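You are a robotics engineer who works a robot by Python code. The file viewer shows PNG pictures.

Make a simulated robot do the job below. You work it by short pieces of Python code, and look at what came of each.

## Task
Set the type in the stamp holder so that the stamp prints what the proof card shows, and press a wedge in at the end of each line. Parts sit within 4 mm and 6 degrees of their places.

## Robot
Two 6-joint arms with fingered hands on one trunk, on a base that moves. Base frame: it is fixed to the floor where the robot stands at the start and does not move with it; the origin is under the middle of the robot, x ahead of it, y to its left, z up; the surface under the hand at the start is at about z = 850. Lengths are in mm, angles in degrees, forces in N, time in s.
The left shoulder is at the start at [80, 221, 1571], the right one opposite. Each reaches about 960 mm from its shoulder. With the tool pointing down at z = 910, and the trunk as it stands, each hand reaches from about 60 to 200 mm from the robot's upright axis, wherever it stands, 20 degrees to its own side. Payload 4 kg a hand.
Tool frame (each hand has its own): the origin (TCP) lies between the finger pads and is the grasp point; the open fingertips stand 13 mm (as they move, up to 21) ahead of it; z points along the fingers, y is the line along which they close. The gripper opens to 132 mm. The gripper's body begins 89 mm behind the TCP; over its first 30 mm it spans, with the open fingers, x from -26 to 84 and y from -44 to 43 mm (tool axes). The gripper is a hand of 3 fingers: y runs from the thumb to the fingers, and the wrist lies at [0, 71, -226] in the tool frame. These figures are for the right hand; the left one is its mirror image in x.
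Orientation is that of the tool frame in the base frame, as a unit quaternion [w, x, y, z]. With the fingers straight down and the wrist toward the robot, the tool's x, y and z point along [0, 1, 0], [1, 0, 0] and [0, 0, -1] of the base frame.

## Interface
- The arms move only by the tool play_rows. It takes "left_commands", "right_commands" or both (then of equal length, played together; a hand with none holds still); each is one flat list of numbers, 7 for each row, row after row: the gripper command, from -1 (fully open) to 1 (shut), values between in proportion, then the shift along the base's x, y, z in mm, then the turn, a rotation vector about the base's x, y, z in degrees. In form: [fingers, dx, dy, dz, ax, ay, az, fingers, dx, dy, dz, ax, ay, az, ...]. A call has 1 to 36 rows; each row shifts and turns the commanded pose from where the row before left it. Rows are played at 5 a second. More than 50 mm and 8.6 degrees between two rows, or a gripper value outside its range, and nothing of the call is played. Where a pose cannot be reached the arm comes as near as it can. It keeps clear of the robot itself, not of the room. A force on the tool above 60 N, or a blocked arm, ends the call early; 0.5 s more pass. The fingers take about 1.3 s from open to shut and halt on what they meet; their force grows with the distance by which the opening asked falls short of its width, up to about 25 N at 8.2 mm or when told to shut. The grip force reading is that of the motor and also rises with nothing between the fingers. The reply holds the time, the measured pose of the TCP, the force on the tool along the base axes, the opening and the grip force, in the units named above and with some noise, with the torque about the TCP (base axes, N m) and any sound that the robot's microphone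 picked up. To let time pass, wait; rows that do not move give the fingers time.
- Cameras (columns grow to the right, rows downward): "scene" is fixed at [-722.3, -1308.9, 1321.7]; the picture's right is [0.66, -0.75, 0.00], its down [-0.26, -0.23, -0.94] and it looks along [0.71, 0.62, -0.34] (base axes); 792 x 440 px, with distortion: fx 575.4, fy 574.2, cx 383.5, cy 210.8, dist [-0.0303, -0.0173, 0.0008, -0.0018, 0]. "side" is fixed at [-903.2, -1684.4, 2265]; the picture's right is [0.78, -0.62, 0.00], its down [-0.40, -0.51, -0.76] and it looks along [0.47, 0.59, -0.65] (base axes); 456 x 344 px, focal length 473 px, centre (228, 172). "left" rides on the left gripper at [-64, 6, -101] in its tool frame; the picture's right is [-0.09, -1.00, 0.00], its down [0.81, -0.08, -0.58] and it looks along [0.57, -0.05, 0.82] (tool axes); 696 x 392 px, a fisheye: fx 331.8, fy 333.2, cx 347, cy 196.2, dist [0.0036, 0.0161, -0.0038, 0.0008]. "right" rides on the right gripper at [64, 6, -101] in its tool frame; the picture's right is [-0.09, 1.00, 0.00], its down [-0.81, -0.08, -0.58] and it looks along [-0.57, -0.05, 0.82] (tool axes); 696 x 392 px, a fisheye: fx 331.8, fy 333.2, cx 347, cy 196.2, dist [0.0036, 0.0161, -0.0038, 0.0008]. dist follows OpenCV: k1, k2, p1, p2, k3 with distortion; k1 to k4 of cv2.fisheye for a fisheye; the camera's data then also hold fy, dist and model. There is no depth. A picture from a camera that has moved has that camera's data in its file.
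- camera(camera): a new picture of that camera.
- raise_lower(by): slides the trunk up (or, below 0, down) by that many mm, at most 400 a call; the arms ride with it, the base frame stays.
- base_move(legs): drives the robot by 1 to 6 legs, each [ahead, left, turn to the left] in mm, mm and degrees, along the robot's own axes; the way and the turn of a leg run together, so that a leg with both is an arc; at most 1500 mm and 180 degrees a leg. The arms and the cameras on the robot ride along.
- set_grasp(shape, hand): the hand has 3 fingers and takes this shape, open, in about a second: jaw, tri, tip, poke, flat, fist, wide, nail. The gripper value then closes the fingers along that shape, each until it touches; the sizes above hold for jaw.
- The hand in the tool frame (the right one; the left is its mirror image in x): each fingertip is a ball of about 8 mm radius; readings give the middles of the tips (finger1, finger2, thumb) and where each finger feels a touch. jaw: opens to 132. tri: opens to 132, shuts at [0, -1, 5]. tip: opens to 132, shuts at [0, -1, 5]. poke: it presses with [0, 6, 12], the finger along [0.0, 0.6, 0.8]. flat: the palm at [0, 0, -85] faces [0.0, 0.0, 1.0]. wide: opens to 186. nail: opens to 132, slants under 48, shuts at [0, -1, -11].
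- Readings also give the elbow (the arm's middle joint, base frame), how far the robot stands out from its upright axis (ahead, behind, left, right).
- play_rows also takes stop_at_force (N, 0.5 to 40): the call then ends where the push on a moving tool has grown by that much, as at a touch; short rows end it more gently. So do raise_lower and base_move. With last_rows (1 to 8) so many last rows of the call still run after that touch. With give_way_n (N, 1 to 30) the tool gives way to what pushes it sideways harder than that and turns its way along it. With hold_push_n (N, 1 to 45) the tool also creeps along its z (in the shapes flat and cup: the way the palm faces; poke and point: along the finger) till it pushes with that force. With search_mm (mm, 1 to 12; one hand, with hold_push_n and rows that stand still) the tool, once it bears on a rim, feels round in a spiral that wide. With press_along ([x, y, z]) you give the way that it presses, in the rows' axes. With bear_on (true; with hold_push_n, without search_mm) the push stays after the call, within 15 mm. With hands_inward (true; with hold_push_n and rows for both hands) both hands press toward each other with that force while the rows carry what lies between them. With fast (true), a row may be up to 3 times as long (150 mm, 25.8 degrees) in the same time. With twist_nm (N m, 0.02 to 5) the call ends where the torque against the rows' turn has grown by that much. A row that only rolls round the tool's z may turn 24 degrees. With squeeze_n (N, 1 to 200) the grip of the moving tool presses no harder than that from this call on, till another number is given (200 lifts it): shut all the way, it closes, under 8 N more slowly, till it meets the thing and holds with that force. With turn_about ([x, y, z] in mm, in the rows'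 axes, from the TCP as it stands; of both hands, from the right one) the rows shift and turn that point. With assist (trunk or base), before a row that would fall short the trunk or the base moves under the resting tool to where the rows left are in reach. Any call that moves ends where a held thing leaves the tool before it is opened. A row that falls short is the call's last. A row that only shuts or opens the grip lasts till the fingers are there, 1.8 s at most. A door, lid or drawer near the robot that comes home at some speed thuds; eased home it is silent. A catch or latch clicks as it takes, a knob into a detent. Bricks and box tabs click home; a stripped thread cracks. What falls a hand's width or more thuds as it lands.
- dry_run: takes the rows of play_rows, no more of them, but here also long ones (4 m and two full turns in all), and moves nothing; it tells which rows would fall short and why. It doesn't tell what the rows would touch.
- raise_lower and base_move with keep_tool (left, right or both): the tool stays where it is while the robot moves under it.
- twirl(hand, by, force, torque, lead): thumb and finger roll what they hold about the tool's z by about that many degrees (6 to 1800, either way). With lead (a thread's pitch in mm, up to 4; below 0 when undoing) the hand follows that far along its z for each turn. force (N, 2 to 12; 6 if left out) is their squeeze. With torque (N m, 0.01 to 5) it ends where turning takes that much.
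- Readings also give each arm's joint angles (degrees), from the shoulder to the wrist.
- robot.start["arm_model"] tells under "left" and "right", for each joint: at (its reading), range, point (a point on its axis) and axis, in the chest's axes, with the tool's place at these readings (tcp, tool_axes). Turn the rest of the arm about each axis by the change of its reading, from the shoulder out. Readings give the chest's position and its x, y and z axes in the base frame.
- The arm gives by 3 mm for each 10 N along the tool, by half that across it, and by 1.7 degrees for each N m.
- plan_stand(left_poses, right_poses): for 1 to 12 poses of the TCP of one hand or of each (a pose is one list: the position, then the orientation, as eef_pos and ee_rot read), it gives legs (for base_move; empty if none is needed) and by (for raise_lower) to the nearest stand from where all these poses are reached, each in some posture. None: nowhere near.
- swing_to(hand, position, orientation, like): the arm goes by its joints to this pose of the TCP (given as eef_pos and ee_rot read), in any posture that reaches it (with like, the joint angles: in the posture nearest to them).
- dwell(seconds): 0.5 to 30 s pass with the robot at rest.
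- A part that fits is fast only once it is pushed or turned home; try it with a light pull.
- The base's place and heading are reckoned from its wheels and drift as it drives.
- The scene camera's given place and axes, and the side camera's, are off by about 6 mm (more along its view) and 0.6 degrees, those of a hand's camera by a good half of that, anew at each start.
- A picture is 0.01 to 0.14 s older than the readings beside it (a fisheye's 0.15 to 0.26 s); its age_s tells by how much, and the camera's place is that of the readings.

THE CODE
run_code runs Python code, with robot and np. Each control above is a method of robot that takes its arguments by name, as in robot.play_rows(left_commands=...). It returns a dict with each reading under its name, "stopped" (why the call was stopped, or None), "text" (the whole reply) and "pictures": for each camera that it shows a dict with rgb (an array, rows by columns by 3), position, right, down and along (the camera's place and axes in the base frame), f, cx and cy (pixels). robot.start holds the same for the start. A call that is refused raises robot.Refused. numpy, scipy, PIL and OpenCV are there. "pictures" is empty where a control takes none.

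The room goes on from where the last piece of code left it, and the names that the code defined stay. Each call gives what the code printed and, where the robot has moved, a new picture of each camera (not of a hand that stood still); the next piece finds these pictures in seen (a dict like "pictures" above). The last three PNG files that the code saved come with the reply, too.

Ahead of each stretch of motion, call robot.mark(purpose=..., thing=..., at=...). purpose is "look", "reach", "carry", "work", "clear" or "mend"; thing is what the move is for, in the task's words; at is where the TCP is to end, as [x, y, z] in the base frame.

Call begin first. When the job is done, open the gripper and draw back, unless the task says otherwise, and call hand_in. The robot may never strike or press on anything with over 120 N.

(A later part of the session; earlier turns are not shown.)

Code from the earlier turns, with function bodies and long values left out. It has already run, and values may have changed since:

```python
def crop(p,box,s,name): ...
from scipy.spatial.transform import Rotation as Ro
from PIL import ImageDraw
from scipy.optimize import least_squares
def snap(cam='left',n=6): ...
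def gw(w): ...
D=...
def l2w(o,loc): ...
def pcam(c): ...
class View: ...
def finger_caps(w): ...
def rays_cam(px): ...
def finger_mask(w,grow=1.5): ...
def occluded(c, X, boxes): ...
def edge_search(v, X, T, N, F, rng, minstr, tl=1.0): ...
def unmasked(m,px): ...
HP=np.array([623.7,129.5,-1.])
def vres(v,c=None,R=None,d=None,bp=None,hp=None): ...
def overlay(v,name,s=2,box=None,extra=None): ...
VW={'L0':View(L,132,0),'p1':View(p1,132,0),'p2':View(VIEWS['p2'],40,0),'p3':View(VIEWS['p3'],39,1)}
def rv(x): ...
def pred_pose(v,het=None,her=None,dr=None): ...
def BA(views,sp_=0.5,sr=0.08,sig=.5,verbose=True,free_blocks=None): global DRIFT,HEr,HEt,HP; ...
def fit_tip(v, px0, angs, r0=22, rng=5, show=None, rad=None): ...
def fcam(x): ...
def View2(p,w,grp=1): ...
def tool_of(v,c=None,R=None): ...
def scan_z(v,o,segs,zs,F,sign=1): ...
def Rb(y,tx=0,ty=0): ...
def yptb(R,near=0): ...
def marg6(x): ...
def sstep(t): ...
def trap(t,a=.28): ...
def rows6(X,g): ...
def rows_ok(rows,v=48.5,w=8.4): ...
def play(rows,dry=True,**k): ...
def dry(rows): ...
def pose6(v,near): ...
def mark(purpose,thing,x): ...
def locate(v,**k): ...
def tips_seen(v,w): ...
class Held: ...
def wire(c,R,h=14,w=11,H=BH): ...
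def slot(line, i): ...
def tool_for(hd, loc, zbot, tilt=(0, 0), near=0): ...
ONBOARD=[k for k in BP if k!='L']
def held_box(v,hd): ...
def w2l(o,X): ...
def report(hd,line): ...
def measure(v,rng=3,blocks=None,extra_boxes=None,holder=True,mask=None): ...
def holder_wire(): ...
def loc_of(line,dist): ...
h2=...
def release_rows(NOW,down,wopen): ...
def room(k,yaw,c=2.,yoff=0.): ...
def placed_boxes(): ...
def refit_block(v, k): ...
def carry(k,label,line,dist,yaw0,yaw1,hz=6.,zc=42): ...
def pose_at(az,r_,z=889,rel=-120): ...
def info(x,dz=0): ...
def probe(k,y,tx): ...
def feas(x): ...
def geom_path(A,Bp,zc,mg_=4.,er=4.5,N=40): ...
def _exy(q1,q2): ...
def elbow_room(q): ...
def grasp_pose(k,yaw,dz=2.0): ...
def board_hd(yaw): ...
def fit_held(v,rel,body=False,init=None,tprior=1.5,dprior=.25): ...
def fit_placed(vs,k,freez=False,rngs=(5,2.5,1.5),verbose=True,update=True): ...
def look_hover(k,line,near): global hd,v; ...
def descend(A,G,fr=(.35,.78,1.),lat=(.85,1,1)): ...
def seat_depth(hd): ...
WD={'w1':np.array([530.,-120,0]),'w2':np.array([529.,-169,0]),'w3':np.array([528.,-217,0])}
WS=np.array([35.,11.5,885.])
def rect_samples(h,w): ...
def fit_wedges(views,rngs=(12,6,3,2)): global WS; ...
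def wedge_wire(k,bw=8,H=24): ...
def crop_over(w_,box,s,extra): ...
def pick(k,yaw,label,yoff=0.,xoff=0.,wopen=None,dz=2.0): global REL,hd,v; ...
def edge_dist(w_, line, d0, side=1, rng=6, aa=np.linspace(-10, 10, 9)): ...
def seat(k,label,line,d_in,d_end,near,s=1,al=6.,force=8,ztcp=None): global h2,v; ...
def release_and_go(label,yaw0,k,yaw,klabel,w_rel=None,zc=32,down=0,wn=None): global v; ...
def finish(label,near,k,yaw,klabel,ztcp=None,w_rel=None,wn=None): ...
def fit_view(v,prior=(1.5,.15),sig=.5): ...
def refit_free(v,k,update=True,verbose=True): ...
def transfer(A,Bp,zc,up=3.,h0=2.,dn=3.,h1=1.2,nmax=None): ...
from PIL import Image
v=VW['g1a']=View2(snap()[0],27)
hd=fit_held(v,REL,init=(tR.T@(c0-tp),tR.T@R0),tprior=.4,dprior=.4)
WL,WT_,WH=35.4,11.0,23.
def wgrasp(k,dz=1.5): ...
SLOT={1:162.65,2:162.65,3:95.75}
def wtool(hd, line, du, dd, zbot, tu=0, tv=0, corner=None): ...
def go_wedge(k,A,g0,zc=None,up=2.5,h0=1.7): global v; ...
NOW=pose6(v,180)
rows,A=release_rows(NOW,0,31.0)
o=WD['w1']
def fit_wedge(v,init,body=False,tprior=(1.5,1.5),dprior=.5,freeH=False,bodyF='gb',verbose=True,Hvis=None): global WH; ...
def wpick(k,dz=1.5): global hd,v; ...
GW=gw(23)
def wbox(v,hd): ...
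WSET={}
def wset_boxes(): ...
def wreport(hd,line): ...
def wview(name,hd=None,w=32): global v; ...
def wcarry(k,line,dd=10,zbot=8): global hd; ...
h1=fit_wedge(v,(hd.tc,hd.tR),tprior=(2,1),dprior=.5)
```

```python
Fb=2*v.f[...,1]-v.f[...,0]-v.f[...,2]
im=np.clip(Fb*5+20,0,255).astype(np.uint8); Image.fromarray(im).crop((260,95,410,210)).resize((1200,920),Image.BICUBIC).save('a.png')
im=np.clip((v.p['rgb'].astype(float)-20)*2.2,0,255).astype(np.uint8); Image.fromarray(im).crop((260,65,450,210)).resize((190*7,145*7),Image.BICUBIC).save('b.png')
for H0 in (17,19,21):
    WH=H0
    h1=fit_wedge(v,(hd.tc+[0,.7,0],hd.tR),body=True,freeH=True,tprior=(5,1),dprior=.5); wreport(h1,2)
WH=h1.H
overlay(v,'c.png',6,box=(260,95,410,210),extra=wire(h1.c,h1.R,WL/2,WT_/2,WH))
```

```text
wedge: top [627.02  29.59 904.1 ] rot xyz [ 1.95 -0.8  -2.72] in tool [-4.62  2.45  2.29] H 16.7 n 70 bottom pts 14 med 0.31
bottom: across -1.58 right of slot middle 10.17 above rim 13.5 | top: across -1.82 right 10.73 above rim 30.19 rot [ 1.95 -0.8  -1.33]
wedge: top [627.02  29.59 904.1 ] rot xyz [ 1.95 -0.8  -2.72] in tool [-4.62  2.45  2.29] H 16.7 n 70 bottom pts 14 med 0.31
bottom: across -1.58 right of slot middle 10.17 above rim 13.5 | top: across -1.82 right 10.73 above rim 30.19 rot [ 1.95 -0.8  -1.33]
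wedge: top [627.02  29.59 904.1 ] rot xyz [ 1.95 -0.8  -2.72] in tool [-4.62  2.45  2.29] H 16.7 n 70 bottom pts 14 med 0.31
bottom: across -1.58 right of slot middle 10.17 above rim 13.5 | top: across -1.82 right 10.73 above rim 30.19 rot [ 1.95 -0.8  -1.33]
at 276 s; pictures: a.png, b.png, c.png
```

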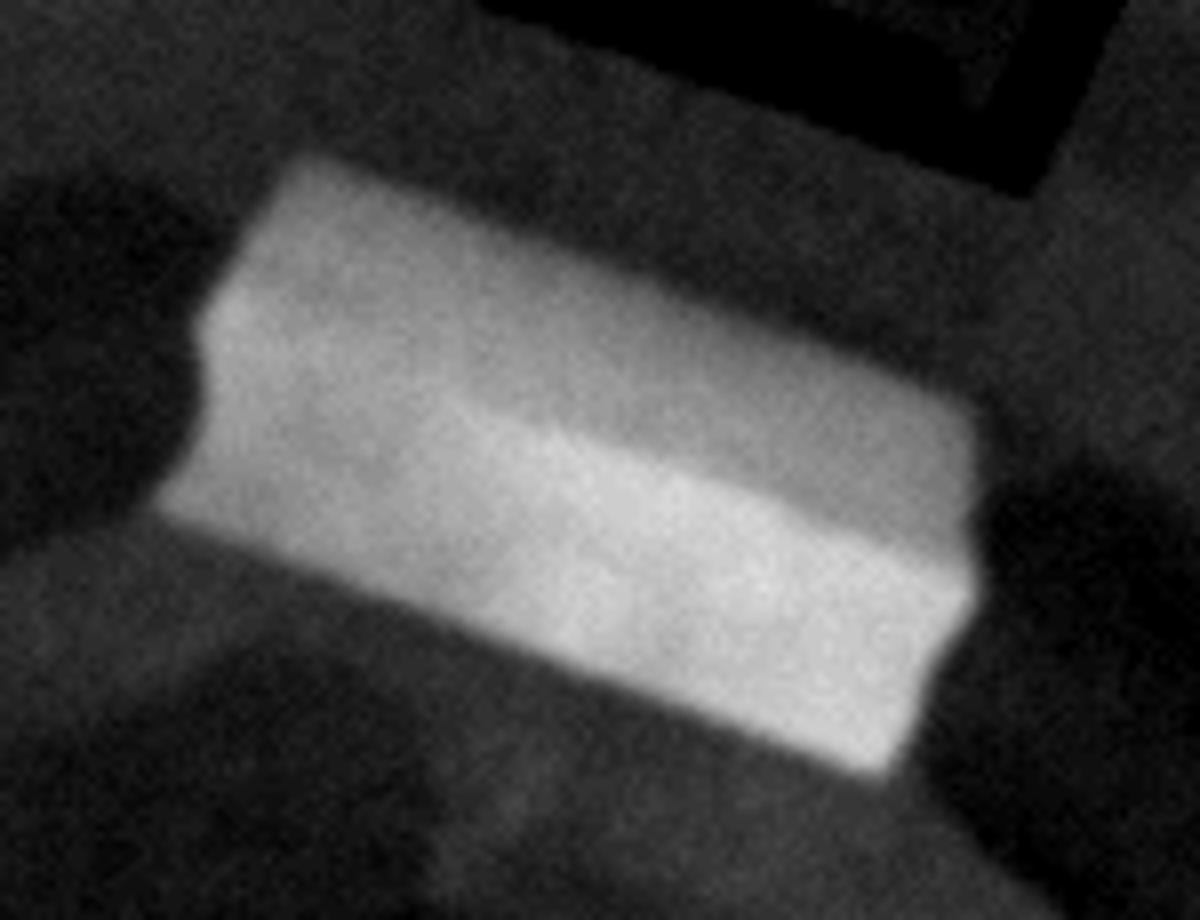

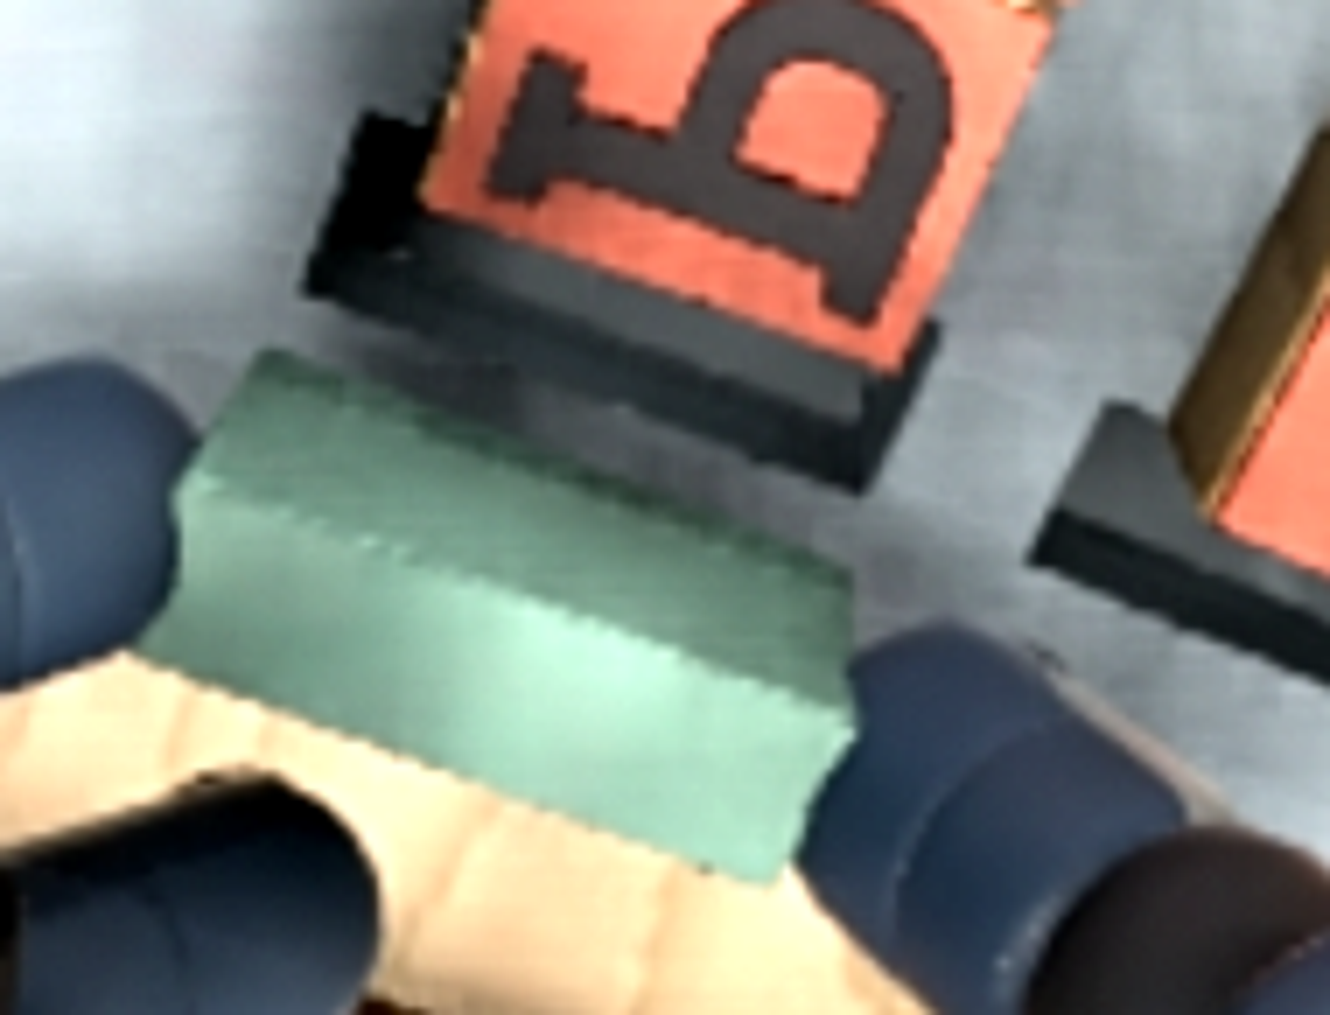

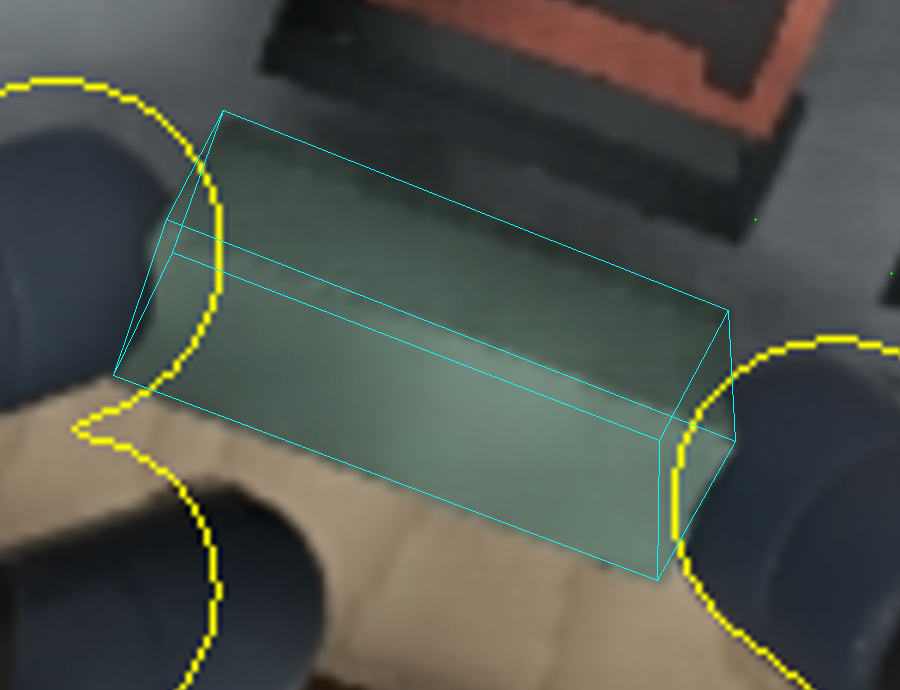

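```python
def fit_w2(v,init,H0,tprior=(4,1),dprior=.4,hprior=20,verbose=True,Hvis=None):
    tp,tR=tool_of(v); c0=tp+tR@init[0]; Rb0=tR@init[1]; c,R=c0.copy(),Rb0.copy(); h,w=WL/2,WT_/2; Hh=H0
    Fb=2*v.f[...,1]-v.f[...,0]-v.f[...,2]; L=v.f[...,1]
    for rng in (5,3,2,1.5):
        hv=min(Hvis or Hh,Hh)
        E=[((-h,-w,0),(h,-w,0),(0,-1,0),Fb,18,(.06,.94),1,0),       # right top edge
           ((-h,w,0),(h,w,0),(0,1,0),L,14,(.35,.93),.7,0),          # left top edge
           ((-h,w,0),(-h,w,-hv),(-1,0,0),Fb,8,(.15,.9),1,0),((h,w,0),(h,w,-hv),(1,0,0),Fb,8,(.15,.9),1,0),
           ((h,-w,0),(h,w,0),(1,0,0),Fb,3,(.08,.25),.7,0),((-h,-w,0),(-h,w,0),(-1,0,0),Fb,3,(.08,.25),.7,0)]
        if Hvis is None: E.append(((-h,w,-Hh),(h,w,-Hh),(0,0,-1),Fb,18,(.06,.94),1,1))
        LX=[];PX=[];NN=[];WT=[];BT=[];ID=[]
        for j,(a,b,n_,F,m,tr,wt,bt) in enumerate(E):
            a,b=np.array(a,float),np.array(b,float); t=np.linspace(*tr,m)[:,None]; loc=a*(1-t)+b*t; T=np.tile((b-a)/np.linalg.norm(b-a),(m,1)); N=np.tile(n_,(m,1))
            px,n,st,ok,_=edge_search(v,loc@R.T+c,T@R.T,N@R.T,F,rng,1.5,tl=.6)
            LX.append(loc[ok]);PX.append(px[ok]);NN.append(n[ok]);WT.append(np.full(ok.sum(),wt));BT.append(np.full(ok.sum(),bt));ID.append(np.full(ok.sum(),j))
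        LX,PX,NN,WT,BT,ID=map(np.concatenate,(LX,PX,NN,WT,BT,ID))
        def f(x,raw=False):
            Rn=rv(x[3:6])@R; L_=LX.copy(); L_[:,2]-=BT*x[6]; e=((v.pr(L_@Rn.T+c+x[:3])-PX)*NN).sum(1)
            if raw: return e
            e=e*WT/.6; e=np.sign(e)*np.sqrt(2*.5*(np.sqrt(1+e*e/.5)-1))
            return np.r_[e,(c+x[:3]-c0)/[2,2,dprior],np.degrees(Ro.from_matrix(Rn@Rb0.T).as_rotvec())/[tprior[0],tprior[1],3],(Hh+x[6]-H0)/hprior]
        s=least_squares(f,np.zeros(7)); e=f(s.x,True); c=c+s.x[:3]; R=rv(s.x[3:6])@R; Hh+=s.x[6]
    hd=Held(); hd.c,hd.R=c,R; hd.tc=tR.T@(c-tp); hd.tR=tR.T@R; hd.n=len(LX); hd.med=np.median(abs(e)); hd.px=PX; hd.H=Hh
    hd.eul=Ro.from_matrix(R).as_euler('xyz',degrees=True)
    if verbose: print('wedge: top',c.round(2),'rot xyz',hd.eul.round(2),'in tool',hd.tc.round(2),'H',round(Hh,2),'n',hd.n,'cost',round(s.cost,1),'res',[round(float(e[ID==j].mean()),2) if (ID==j).any() else None for j in range(len(E))])
    return hd
init=(h1.tc*[1,1,0]+[0,0,2.1],hd.tR)
h1=fit_w2(v,init,17.5); wreport(h1,2)
for H0,tl in ((16.5,2),(18,0),(20,-3),(22,-5),(24,-7)):
    tp,tR=tool_of(v); q=fit_w2(v,(init[0],tR.T@rv([tl,0,0])@tR@hd.tR),H0,hprior=.01,tprior=(20,1))
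crop_over(v,np.array([260,95,410,210]),7,wire(h1.c,h1.R,WL/2,WT_/2,h1.H)).save('a.png')
# the pocket in the grasp picture
g=VW['gw1']; im=np.clip((g.p['rgb'].astype(float)-10)*2.6,0,255).astype(np.uint8); Image.fromarray(im).crop((270,95,420,200)).resize((150*8,105*8),Image.BICUBIC).save('b.png')
```

```text
wedge: top [626.93  29.56 904.5 ] rot xyz [ 0.13 -1.5  -1.64] in tool [-4.62  2.56  1.9 ] H 18.21 n 70 cost 8.9 res [-0.04, -0.08, -0.14, 0.15, -0.36, 0.64, -0.01]
bottom: across -1.43 right of slot middle 10.73 above rim 12.39 | top: across -1.91 right 10.77 above rim 30.59 rot [ 0.13 -1.5  -0.25]
wedge: top [626.94  29.49 904.52] rot xyz [ 3.1  -0.72 -1.93] in tool [-4.55  2.56  1.87] H 16.5 n 70 cost 14.0 res [-0.27, -0.54, 0.18, 0.37, -0.65, 0.68, -0.18]
wedge: top [626.93  29.55 904.5 ] rot xyz [ 0.44 -1.46 -1.66] in tool [-4.61  2.55  1.9 ] H 18.0 n 70 cost 8.9 res [-0.07, -0.13, -0.11, 0.19, -0.37, 0.63, -0.03]
wedge: top [626.91  29.51 904.32] rot xyz [-2.18 -1.3  -1.8 ] in tool [-4.58  2.58  2.08] H 20.0 n 69 cost 10.5 res [0.13, 0.3, -0.24, -0.27, -0.51, 0.74, 0.09]
wedge: top [626.93  29.58 904.29] rot xyz [-4.4  -0.87 -2.06] in tool [-4.63  2.54  2.1 ] H 22.0 n 66 cost 12.0 res [0.21, 0.64, -0.31, -0.42, -0.51, 0.8, 0.13]
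wedge: top [626.91  29.65 904.24] rot xyz [-6.31 -0.87 -2.11] in tool [-4.7   2.55  2.16] H 24.0 n 62 cost 13.1 res [0.2, 0.96, -0.24, -0.28, -0.55, 0.91, 0.11]
at 276 s; pictures: a.png, b.png
```

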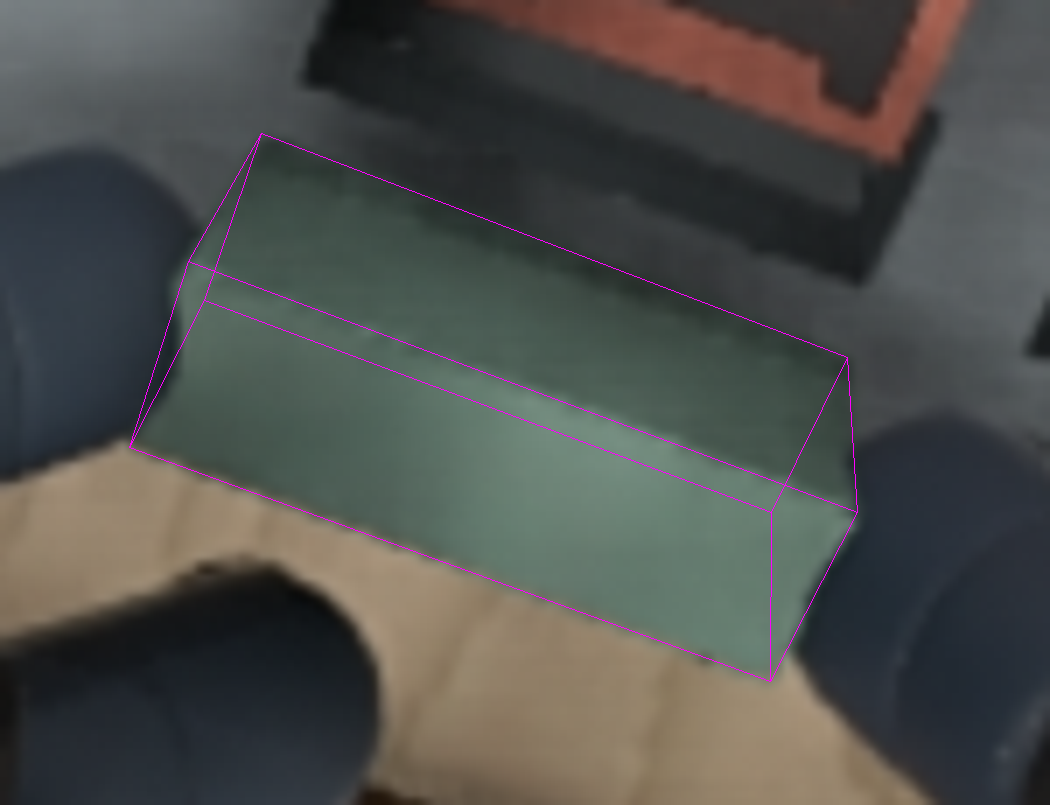

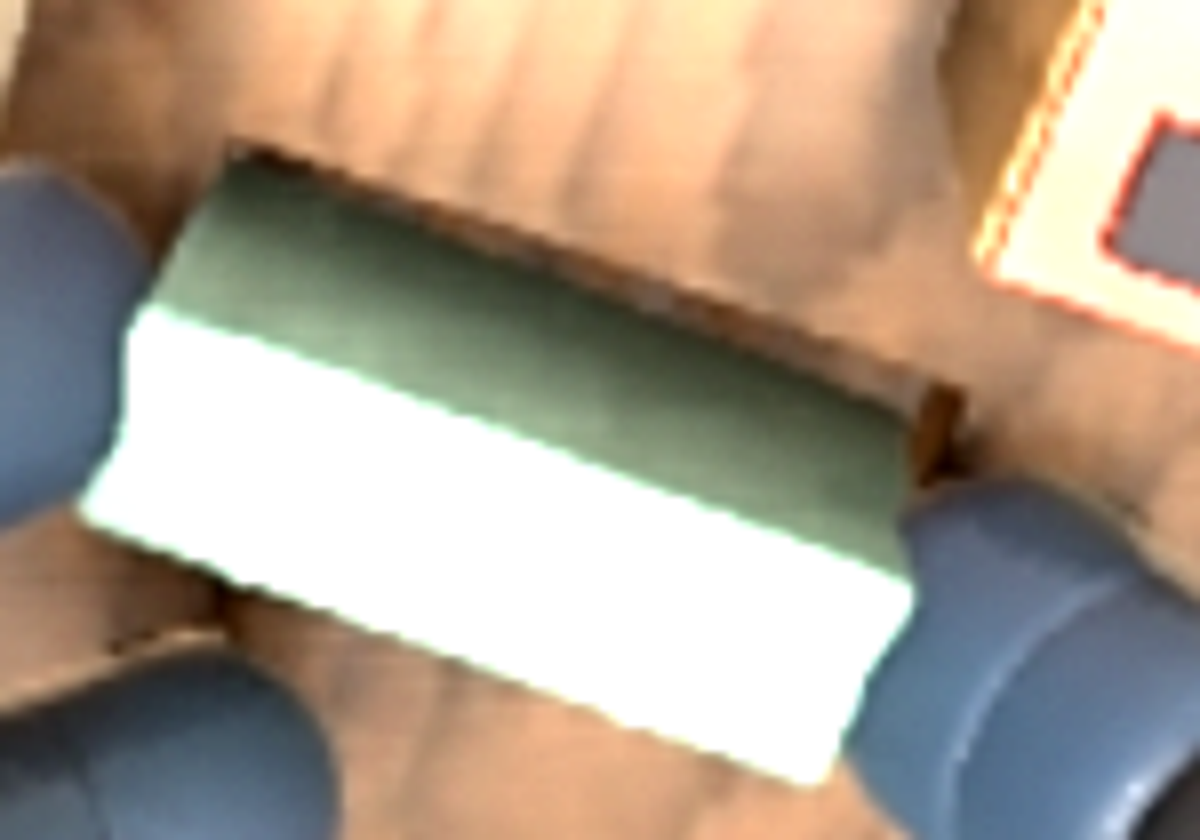

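```python
ims=[]
for vn,k in (('hw1','w1'),('g2','w1'),('h2','w1'),('gA2','w3'),('hw1','w2')):
    w_=VW[vn]; tp,tR=tool_of(w_); o=WD[k]
    try:
        q=fit_w2(w_,(tR.T@(np.array([o[0],o[1],WS[2]])-tp),tR.T@rv([0,0,o[2]])),18,tprior=(.03,.03),dprior=.05)
    except Exception as e: print(vn,e)
def bright(w_,box,s,gain=2.6,extra=[]):
    im=np.clip((w_.p['rgb'].astype(float)-10)*gain,0,255).astype(np.uint8); im=Image.fromarray(im).crop(box); im=im.resize((im.width*s,im.height*s),Image.BICUBIC); dr=ImageDraw.Draw(im)
    for pl in extra: dr.line([tuple(q) for q in (w_.pr(pl)+.5-np.array(box[:2]))*s],fill=(255,0,255))
    return im
bright(VW['g2'],(150,45,275,105),10).save('a.png')
bright(VW['hw1'],(290,80,400,160),10).save('b.png')
```

```text
wedge: top [ 530.34 -112.89  878.87] rot xyz [-0.    0.   -1.23] in tool [-6.11 -0.73 25.99] H 17.75 n 72 cost 5.6 res [-0.11, -0.2, -0.2, -0.07, -0.49, 0.09, -0.02]
wedge: top [ 530.61 -112.94  878.86] rot xyz [-0.   -0.   -1.03] in tool [-29.06  53.27  12.37] H 18.2 n 64 cost 6.6 res [0.09, -0.13, 0.44, None, 0.64, -0.15, 0.02]
wedge: top [ 530.59 -112.95  878.86] rot xyz [-0.   -0.   -1.12] in tool [-29.88  49.82  35.22] H 17.59 n 63 cost 5.8 res [0.02, -0.2, 0.44, None, 0.08, -0.5, 0.02]
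wedge: top [ 527.74 -212.94  878.86] rot xyz [ 0.   -0.   -1.17] in tool [-27.72 -64.09   8.02] H 21.85 n 62 cost 4.8 res [-0.06, -0.1, None, 0.14, -0.17, 0.16, -0.0]
wedge: top [ 528.98 -163.14  878.86] rot xyz [-0.   -0.   -1.25] in tool [42.53 11.93 26.26] H 18.7 n 69 cost 6.1 res [-0.0, -0.06, 0.44, 0.18, -0.15, -0.07, -0.0]
at 276 s; pictures: a.png, b.png
```

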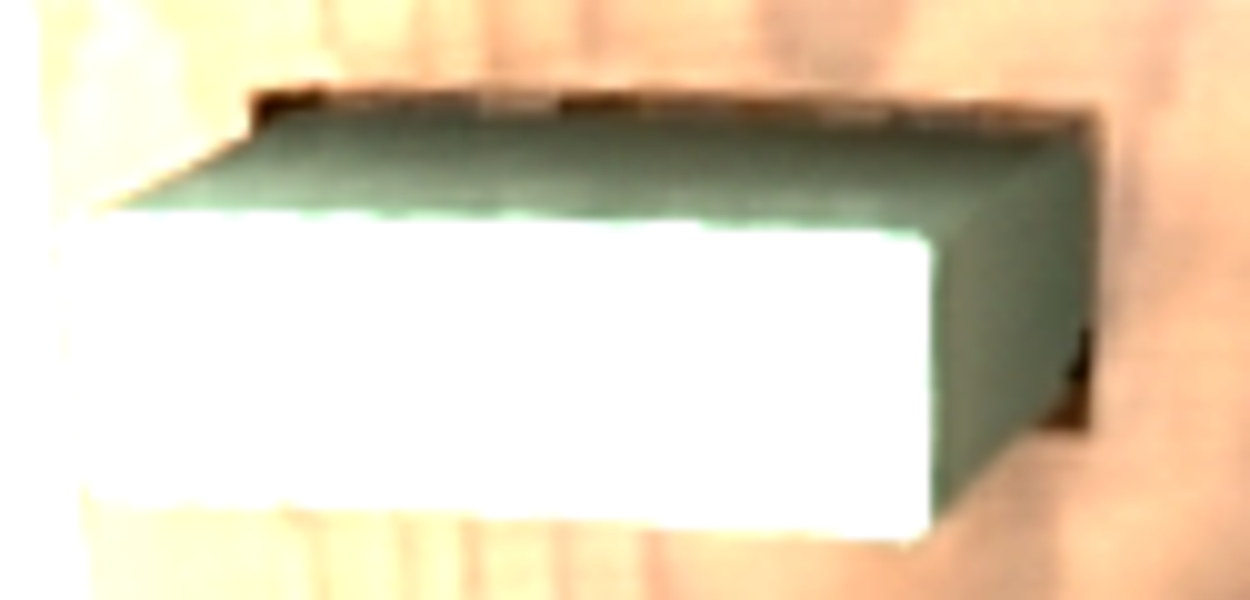

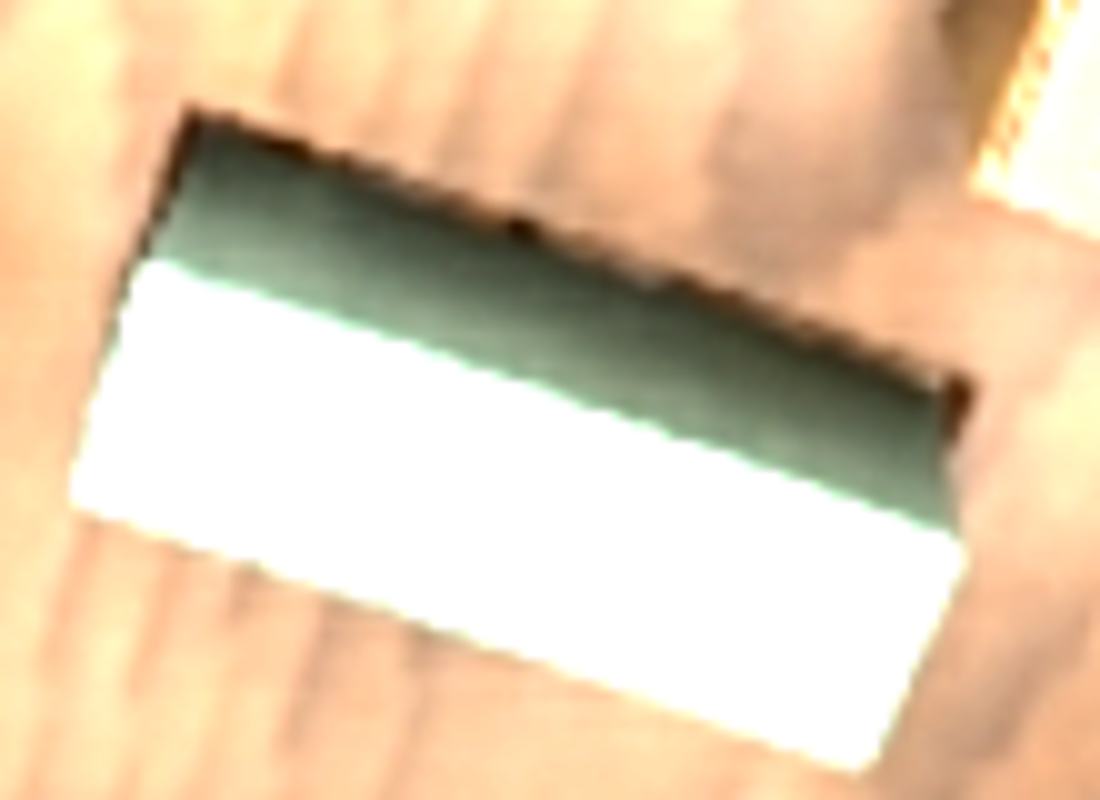

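```python
o=WD['w1']; c_=np.array([o[0]+.15,o[1],WS[2]]); R_=rv([0,0,o[2]])
def endlines():
    L=[]
    for s_ in (1,-1): L.append(np.array([[WL/2,s_*WT_/2,-z] for z in np.linspace(0,24,9)])@R_.T+c_)
    for z in (0,16.4,24): L.append(np.array([[WL/2,s_*WT_/2,-z] for s_ in (1,-1)])@R_.T+c_)
    return L
out=Image.new('RGB',(1440,1500))
for i,vn in enumerate(('g2','h2')):
    w_=VW[vn]; q=w_.pr(np.array([c_+R_@[WL/2,0,-12]]))[0]; box=(int(q[0])-18,int(q[1])-22,int(q[0])+22,int(q[1])+19)
    out.paste(bright(w_,box,18,2.6),(0,750*i)); out.paste(bright(w_,box,18,2.6,endlines()),(720,750*i))
out.save('a.png')
```

```text
at 276 s; pictures: a.png
```

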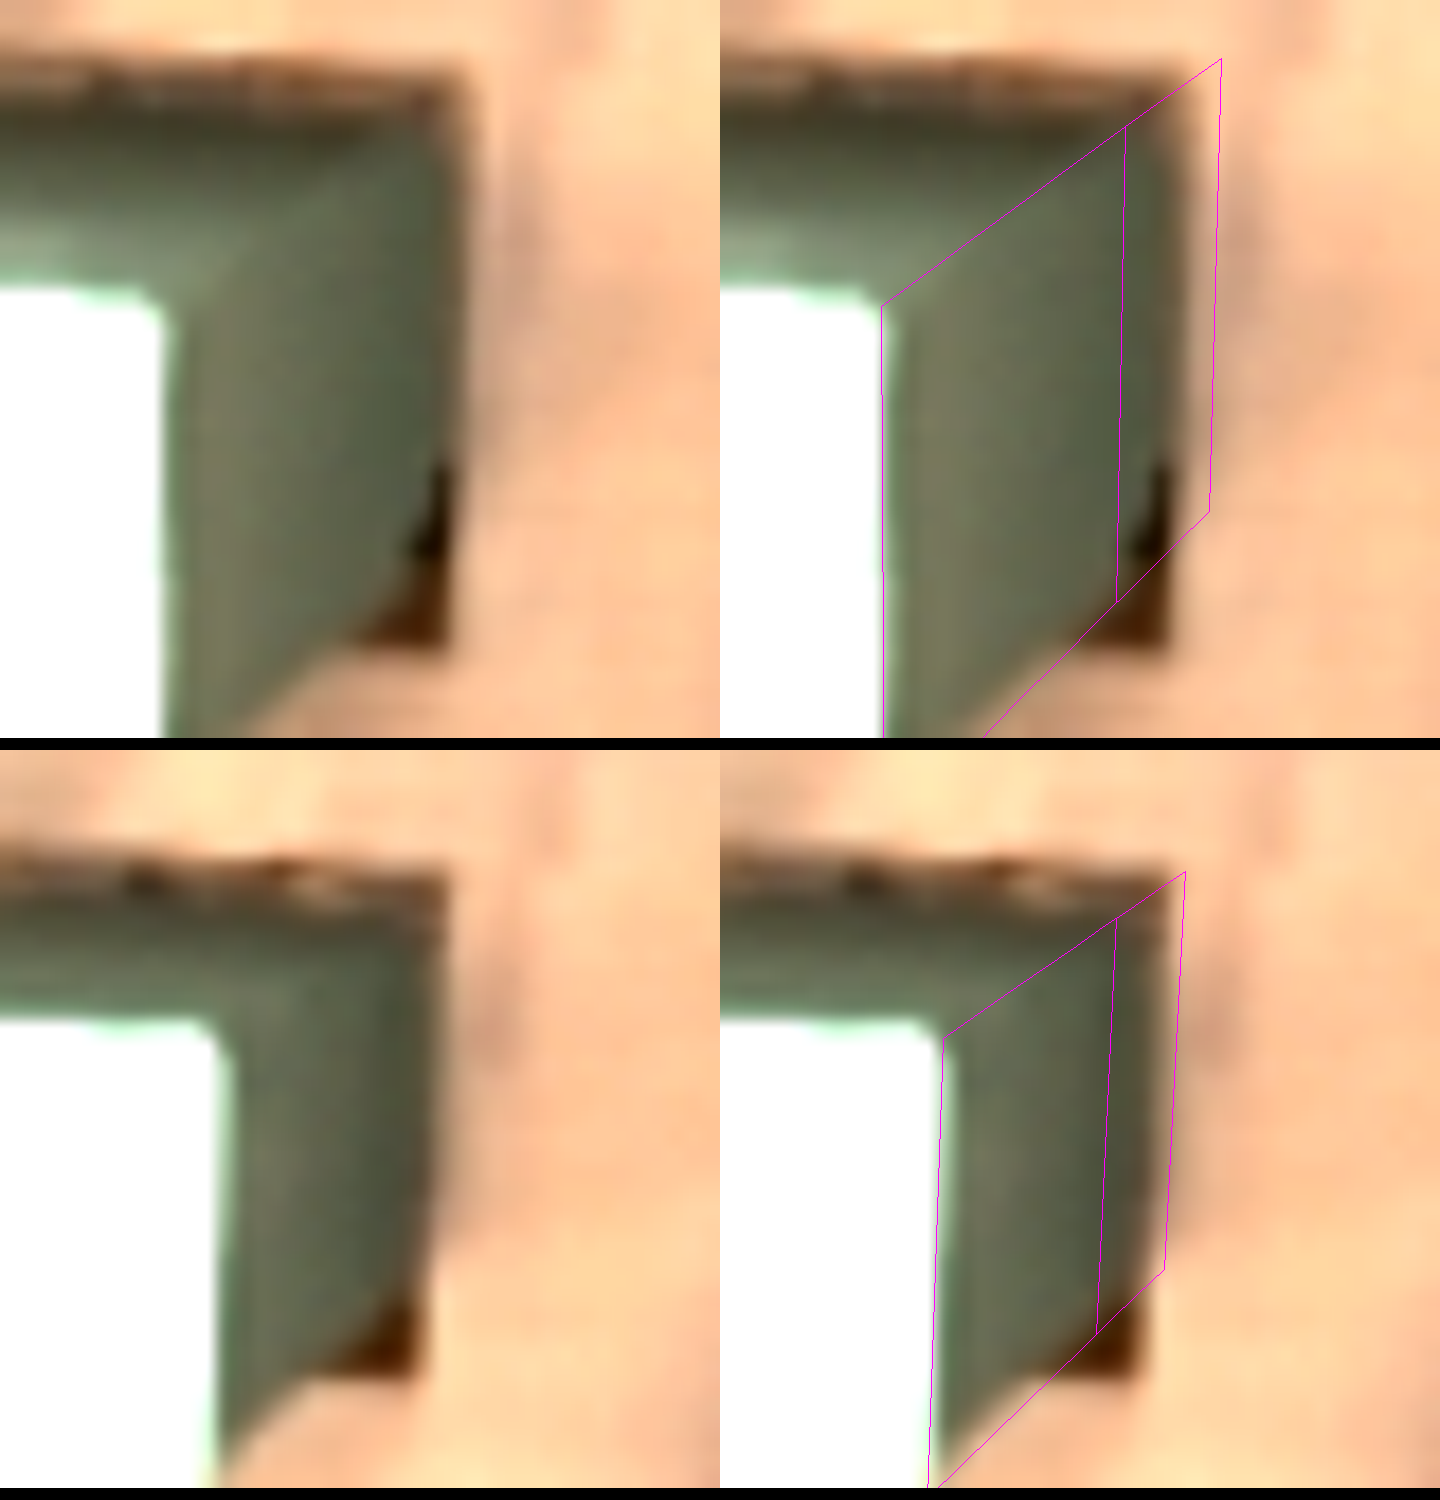

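```python
WH=21.5; WV=18.0
tp,tR=tool_of(v); hd=Held(); hd.c=h1.c-[0,0,.15]; hd.R=rv([0,0,-1.7])@rv([.1,-.7,0]); hd.tc=tR.T@(hd.c-tp); hd.tR=tR.T@hd.R
def winsert(hd,line,s=-1,pre=None,dd=-.5,top_end=16.5,t_end=3.5):
    NOW=pose6(v,193); zc=top_end-WH-np.sin(np.radians(t_end))*WL/2
    st=pre if pre is not None else [(-1.2,6.5,8,2),(-1.4,2.5,5.5,4.5)]
    st=st+[(-1.5,dd+.5,3,6.5),(-1.5,dd,1.,7),(-1.4,dd,-.8,7),(-.1,dd,-1.3,7),(1.2,dd,-1.9,7),(1.1,dd,-3.8,6),(.7,dd,zc,t_end)]
    return np.array([NOW]+[wtool(hd,line,s*du,d_,z,0,s*t,corner=(s,0)) for du,d_,z,t in st])
def wlook(name,line):
    global h2
    wview(name,hd); h2=fit_w2(v,(hd.tc,hd.tR),WV,tprior=(3,1),hprior=.05); h2.H=WH; wreport(h2,line)
    overlay(v,'a.png',4,box=(220,60,480,260),extra=wire(h2.c,h2.R,WL/2,WT_/2,WV)); bright(v,(220,60,480,260),4,1.7).save('b.png')
X=winsert(hd,2); print(X.round(1)); rows=rows6(X,GW)
if dry(rows):
    mark('carry','wedge',X[-1]); r=play(rows,stop_at_force=6); wlook('sw1',2); print('aim',X[-1].round(2))
```

```text
[[630.6  25.7 906.3 194.5   1.7  -0.7]
 [633.   30.  906.  194.7   0.5  -0.3]
 [632.3  34.  904.4 194.8  -1.9   0.4]
 [631.5  36.5 902.6 194.8  -3.8   1. ]
 [631.3  37.  900.7 194.8  -4.3   1.1]
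 [631.2  37.  898.9 194.8  -4.3   1.1]
 [629.9  37.  898.4 194.8  -4.3   1.1]
 [628.6  37.1 897.8 194.8  -4.3   1.1]
 [629.2  37.  895.6 194.8  -3.3   0.9]
 [630.7  37.  892.5 194.7  -0.9   0.2]]
t 278.6 stop None uvz [630.1  38.7 891.5] ypt [-164.89   -0.97    0.15] F [ 1.7 -0.7  1.2] w 28.5 gf 8.0 tips [[-11.5, 23.8, 4.5], [12.1, 14.6, 2.7], [0.2, -22.1, 4.0]] q [84.3, -2.5, 0.0, 85.8, 38.0, -63.7, 111.9]
   | left_touch: [[-10.5, 18.7, 4.2], -, [-2.0, -15.9, 4.4]]
holder fit 62 0.06 dc [-1.53 -1.44  0.72] tool [630.41  37.26 893.75 194.96  -1.16   0.18]
wedge: top [627.3   40.71 891.99] rot xyz [-1.64 -3.73 -0.22] in tool [-4.14  2.16  1.71] H 18.0 n 53 cost 9.4 res [-0.14, -0.25, -0.06, 0.07, -1.21, 0.12, -0.74]
bottom: across -0.41 right of slot middle 0.2 above rim -3.37 | top: across -1.82 right -0.39 above rim 18.08 rot [-1.64 -3.73  1.18]
aim [630.68  37.01 892.47 194.75  -0.92   0.15]
at 279 s; pictures: scene, left, side, a.png, b.png
```

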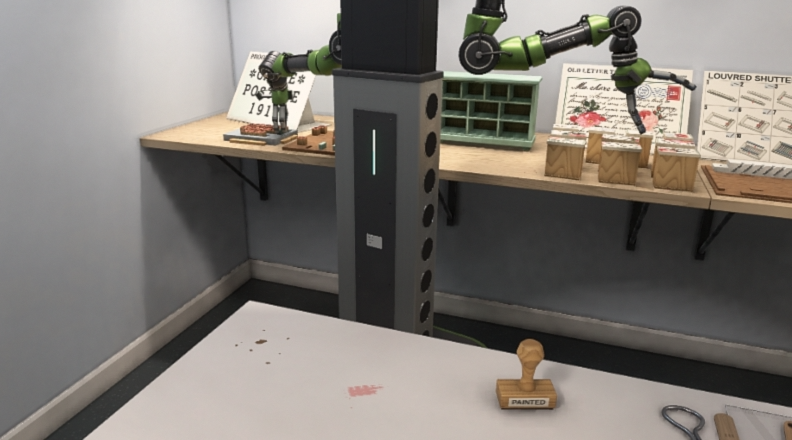

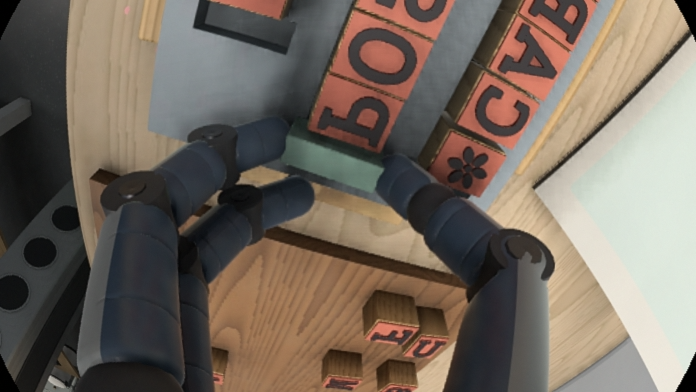

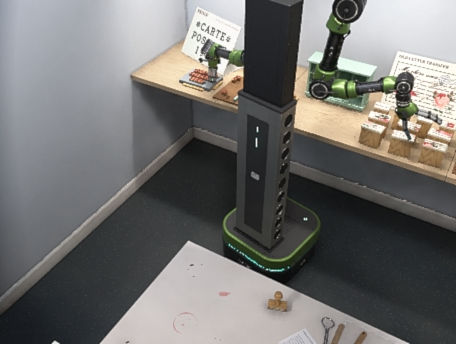

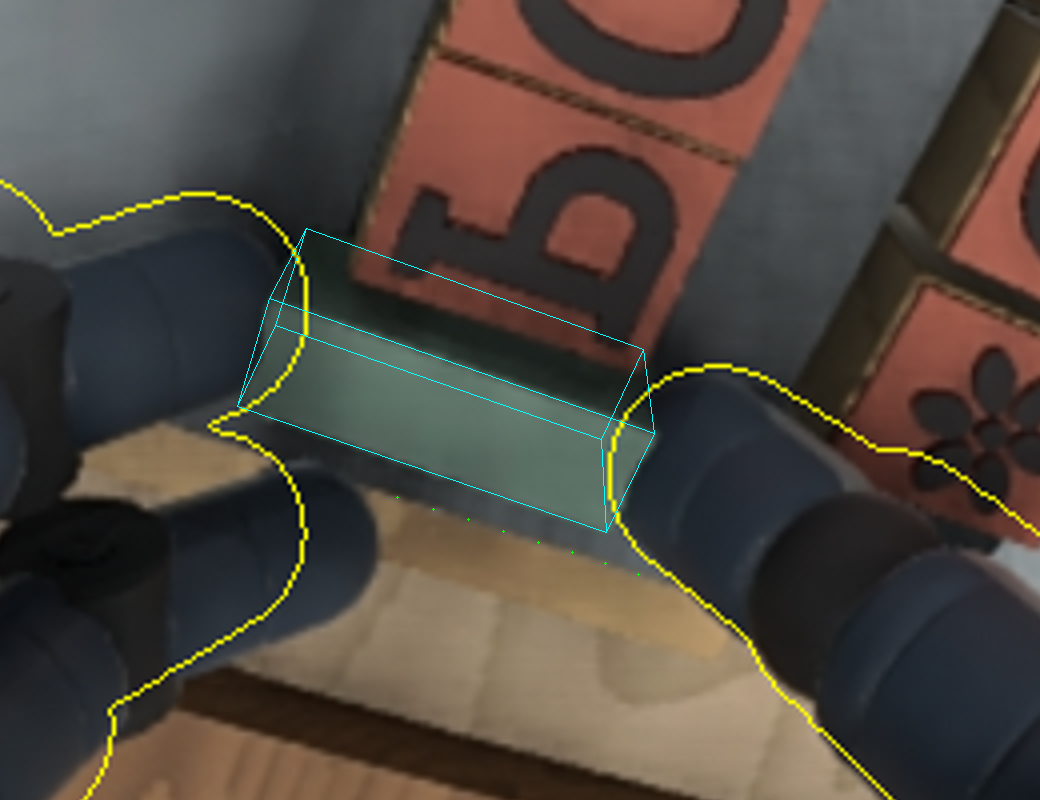

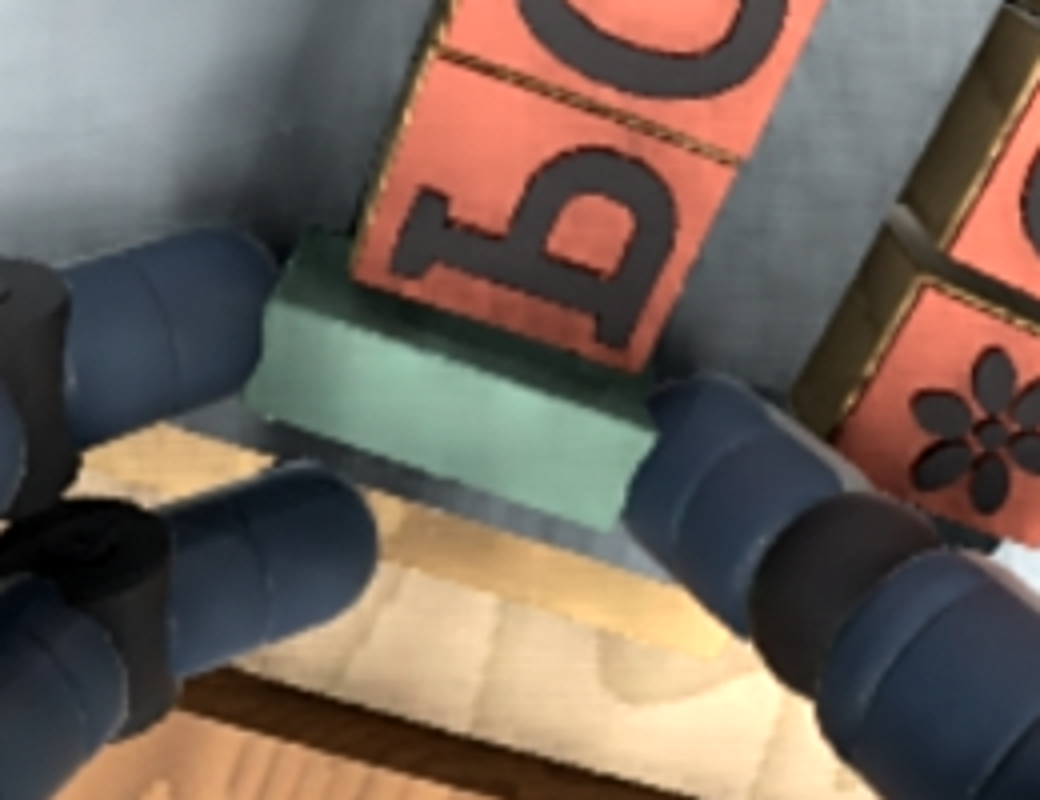

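```python
NOW=pose6(v,193); A=NOW+[.5,0,-2.5,0,0,0]
rows=rows6(np.array([NOW,A]),GW)+[[gw(37),0,0,0,0,0,0]]
mark('carry','wedge',A); r=play(rows)
wview('rw1',hd,w=37)
def fit_set(v,line,h0,verbose=True):
    tp,tR=tool_of(v); best=None
    for h_ in np.atleast_1d(h0):
        c=l2w(HP,[*loc_of(line,SLOT[line]),D['zt']+h_])
        try: q=fit_w2(v,(tR.T@(c-tp),tR.T@rv([0,0,HP[2]])),WV,tprior=(1,1),dprior=2,Hvis=min(h_,8),hprior=.01,verbose=verbose); q.H=WH; wreport(q,line)
        except Exception as e: print(e)
    return q
q=fit_set(v,2,[15,12,10])
overlay(v,'a.png',4,box=(220,60,480,260),extra=wire(q.c,q.R,WL/2,WT_/2,q.c[2]-D['zt'])); bright(v,(220,60,480,260),4,1.7).save('b.png')
```

```text
t 280.0 stop None uvz [629.4  37.2 890.6] ypt [-164.88   -1.13    0.2 ] F [-1.6 -0.1  1.2] w 35.2 gf 0.1 tips [[-12.1, 26.3, 4.9], [11.5, 18.4, 3.6], [0.1, -24.8, 2.9]] q [84.4, -2.3, 0.0, 85.2, 38.2, -63.4, 111.4]
   | left_touch: [-, -, [0.5, -35.1, 1.1]]
holder fit 65 0.04 dc [-0.78 -1.3  -1.08] tool [629.88  38.22 890.76 194.93  -1.18   0.18]
wedge: top [627.69  42.21 889.22] rot xyz [-0.19 -0.34 -3.34] in tool [-4.42  1.12  1.5 ] H 18.0 n 32 cost 4.7 res [0.04, None, -0.11, 0.15, -0.95, None]
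bottom: across -1.33 right of slot middle -1.82 above rim -6.18 | top: across -1.46 right -1.9 above rim 15.32 rot [-0.19 -0.34 -1.95]
wedge: top [627.17  43.18 890.44] rot xyz [-2.12 -0.49 -3.34] in tool [-5.48  1.35  0.27] H 18.0 n 47 cost 23.1 res [-0.17, -1.24, 0.36, 0.3, -1.09, -0.39]
bottom: across -1.85 right of slot middle -2.05 above rim -4.95 | top: across -2.0 right -2.85 above rim 16.53 rot [-2.12 -0.49 -1.95]
wedge: top [627.29  42.93 890.04] rot xyz [-2.14 -0.68 -3.23] in tool [-5.22  1.3   0.68] H 18.0 n 48 cost 26.9 res [-0.19, -1.34, 0.13, 0.26, -1.05, -0.79]
bottom: across -1.64 right of slot middle -1.8 above rim -5.36 | top: across -1.87 right -2.61 above rim 16.13 rot [-2.14 -0.68 -1.83]
at 280 s; pictures: scene, left, side, a.png, b.png
```

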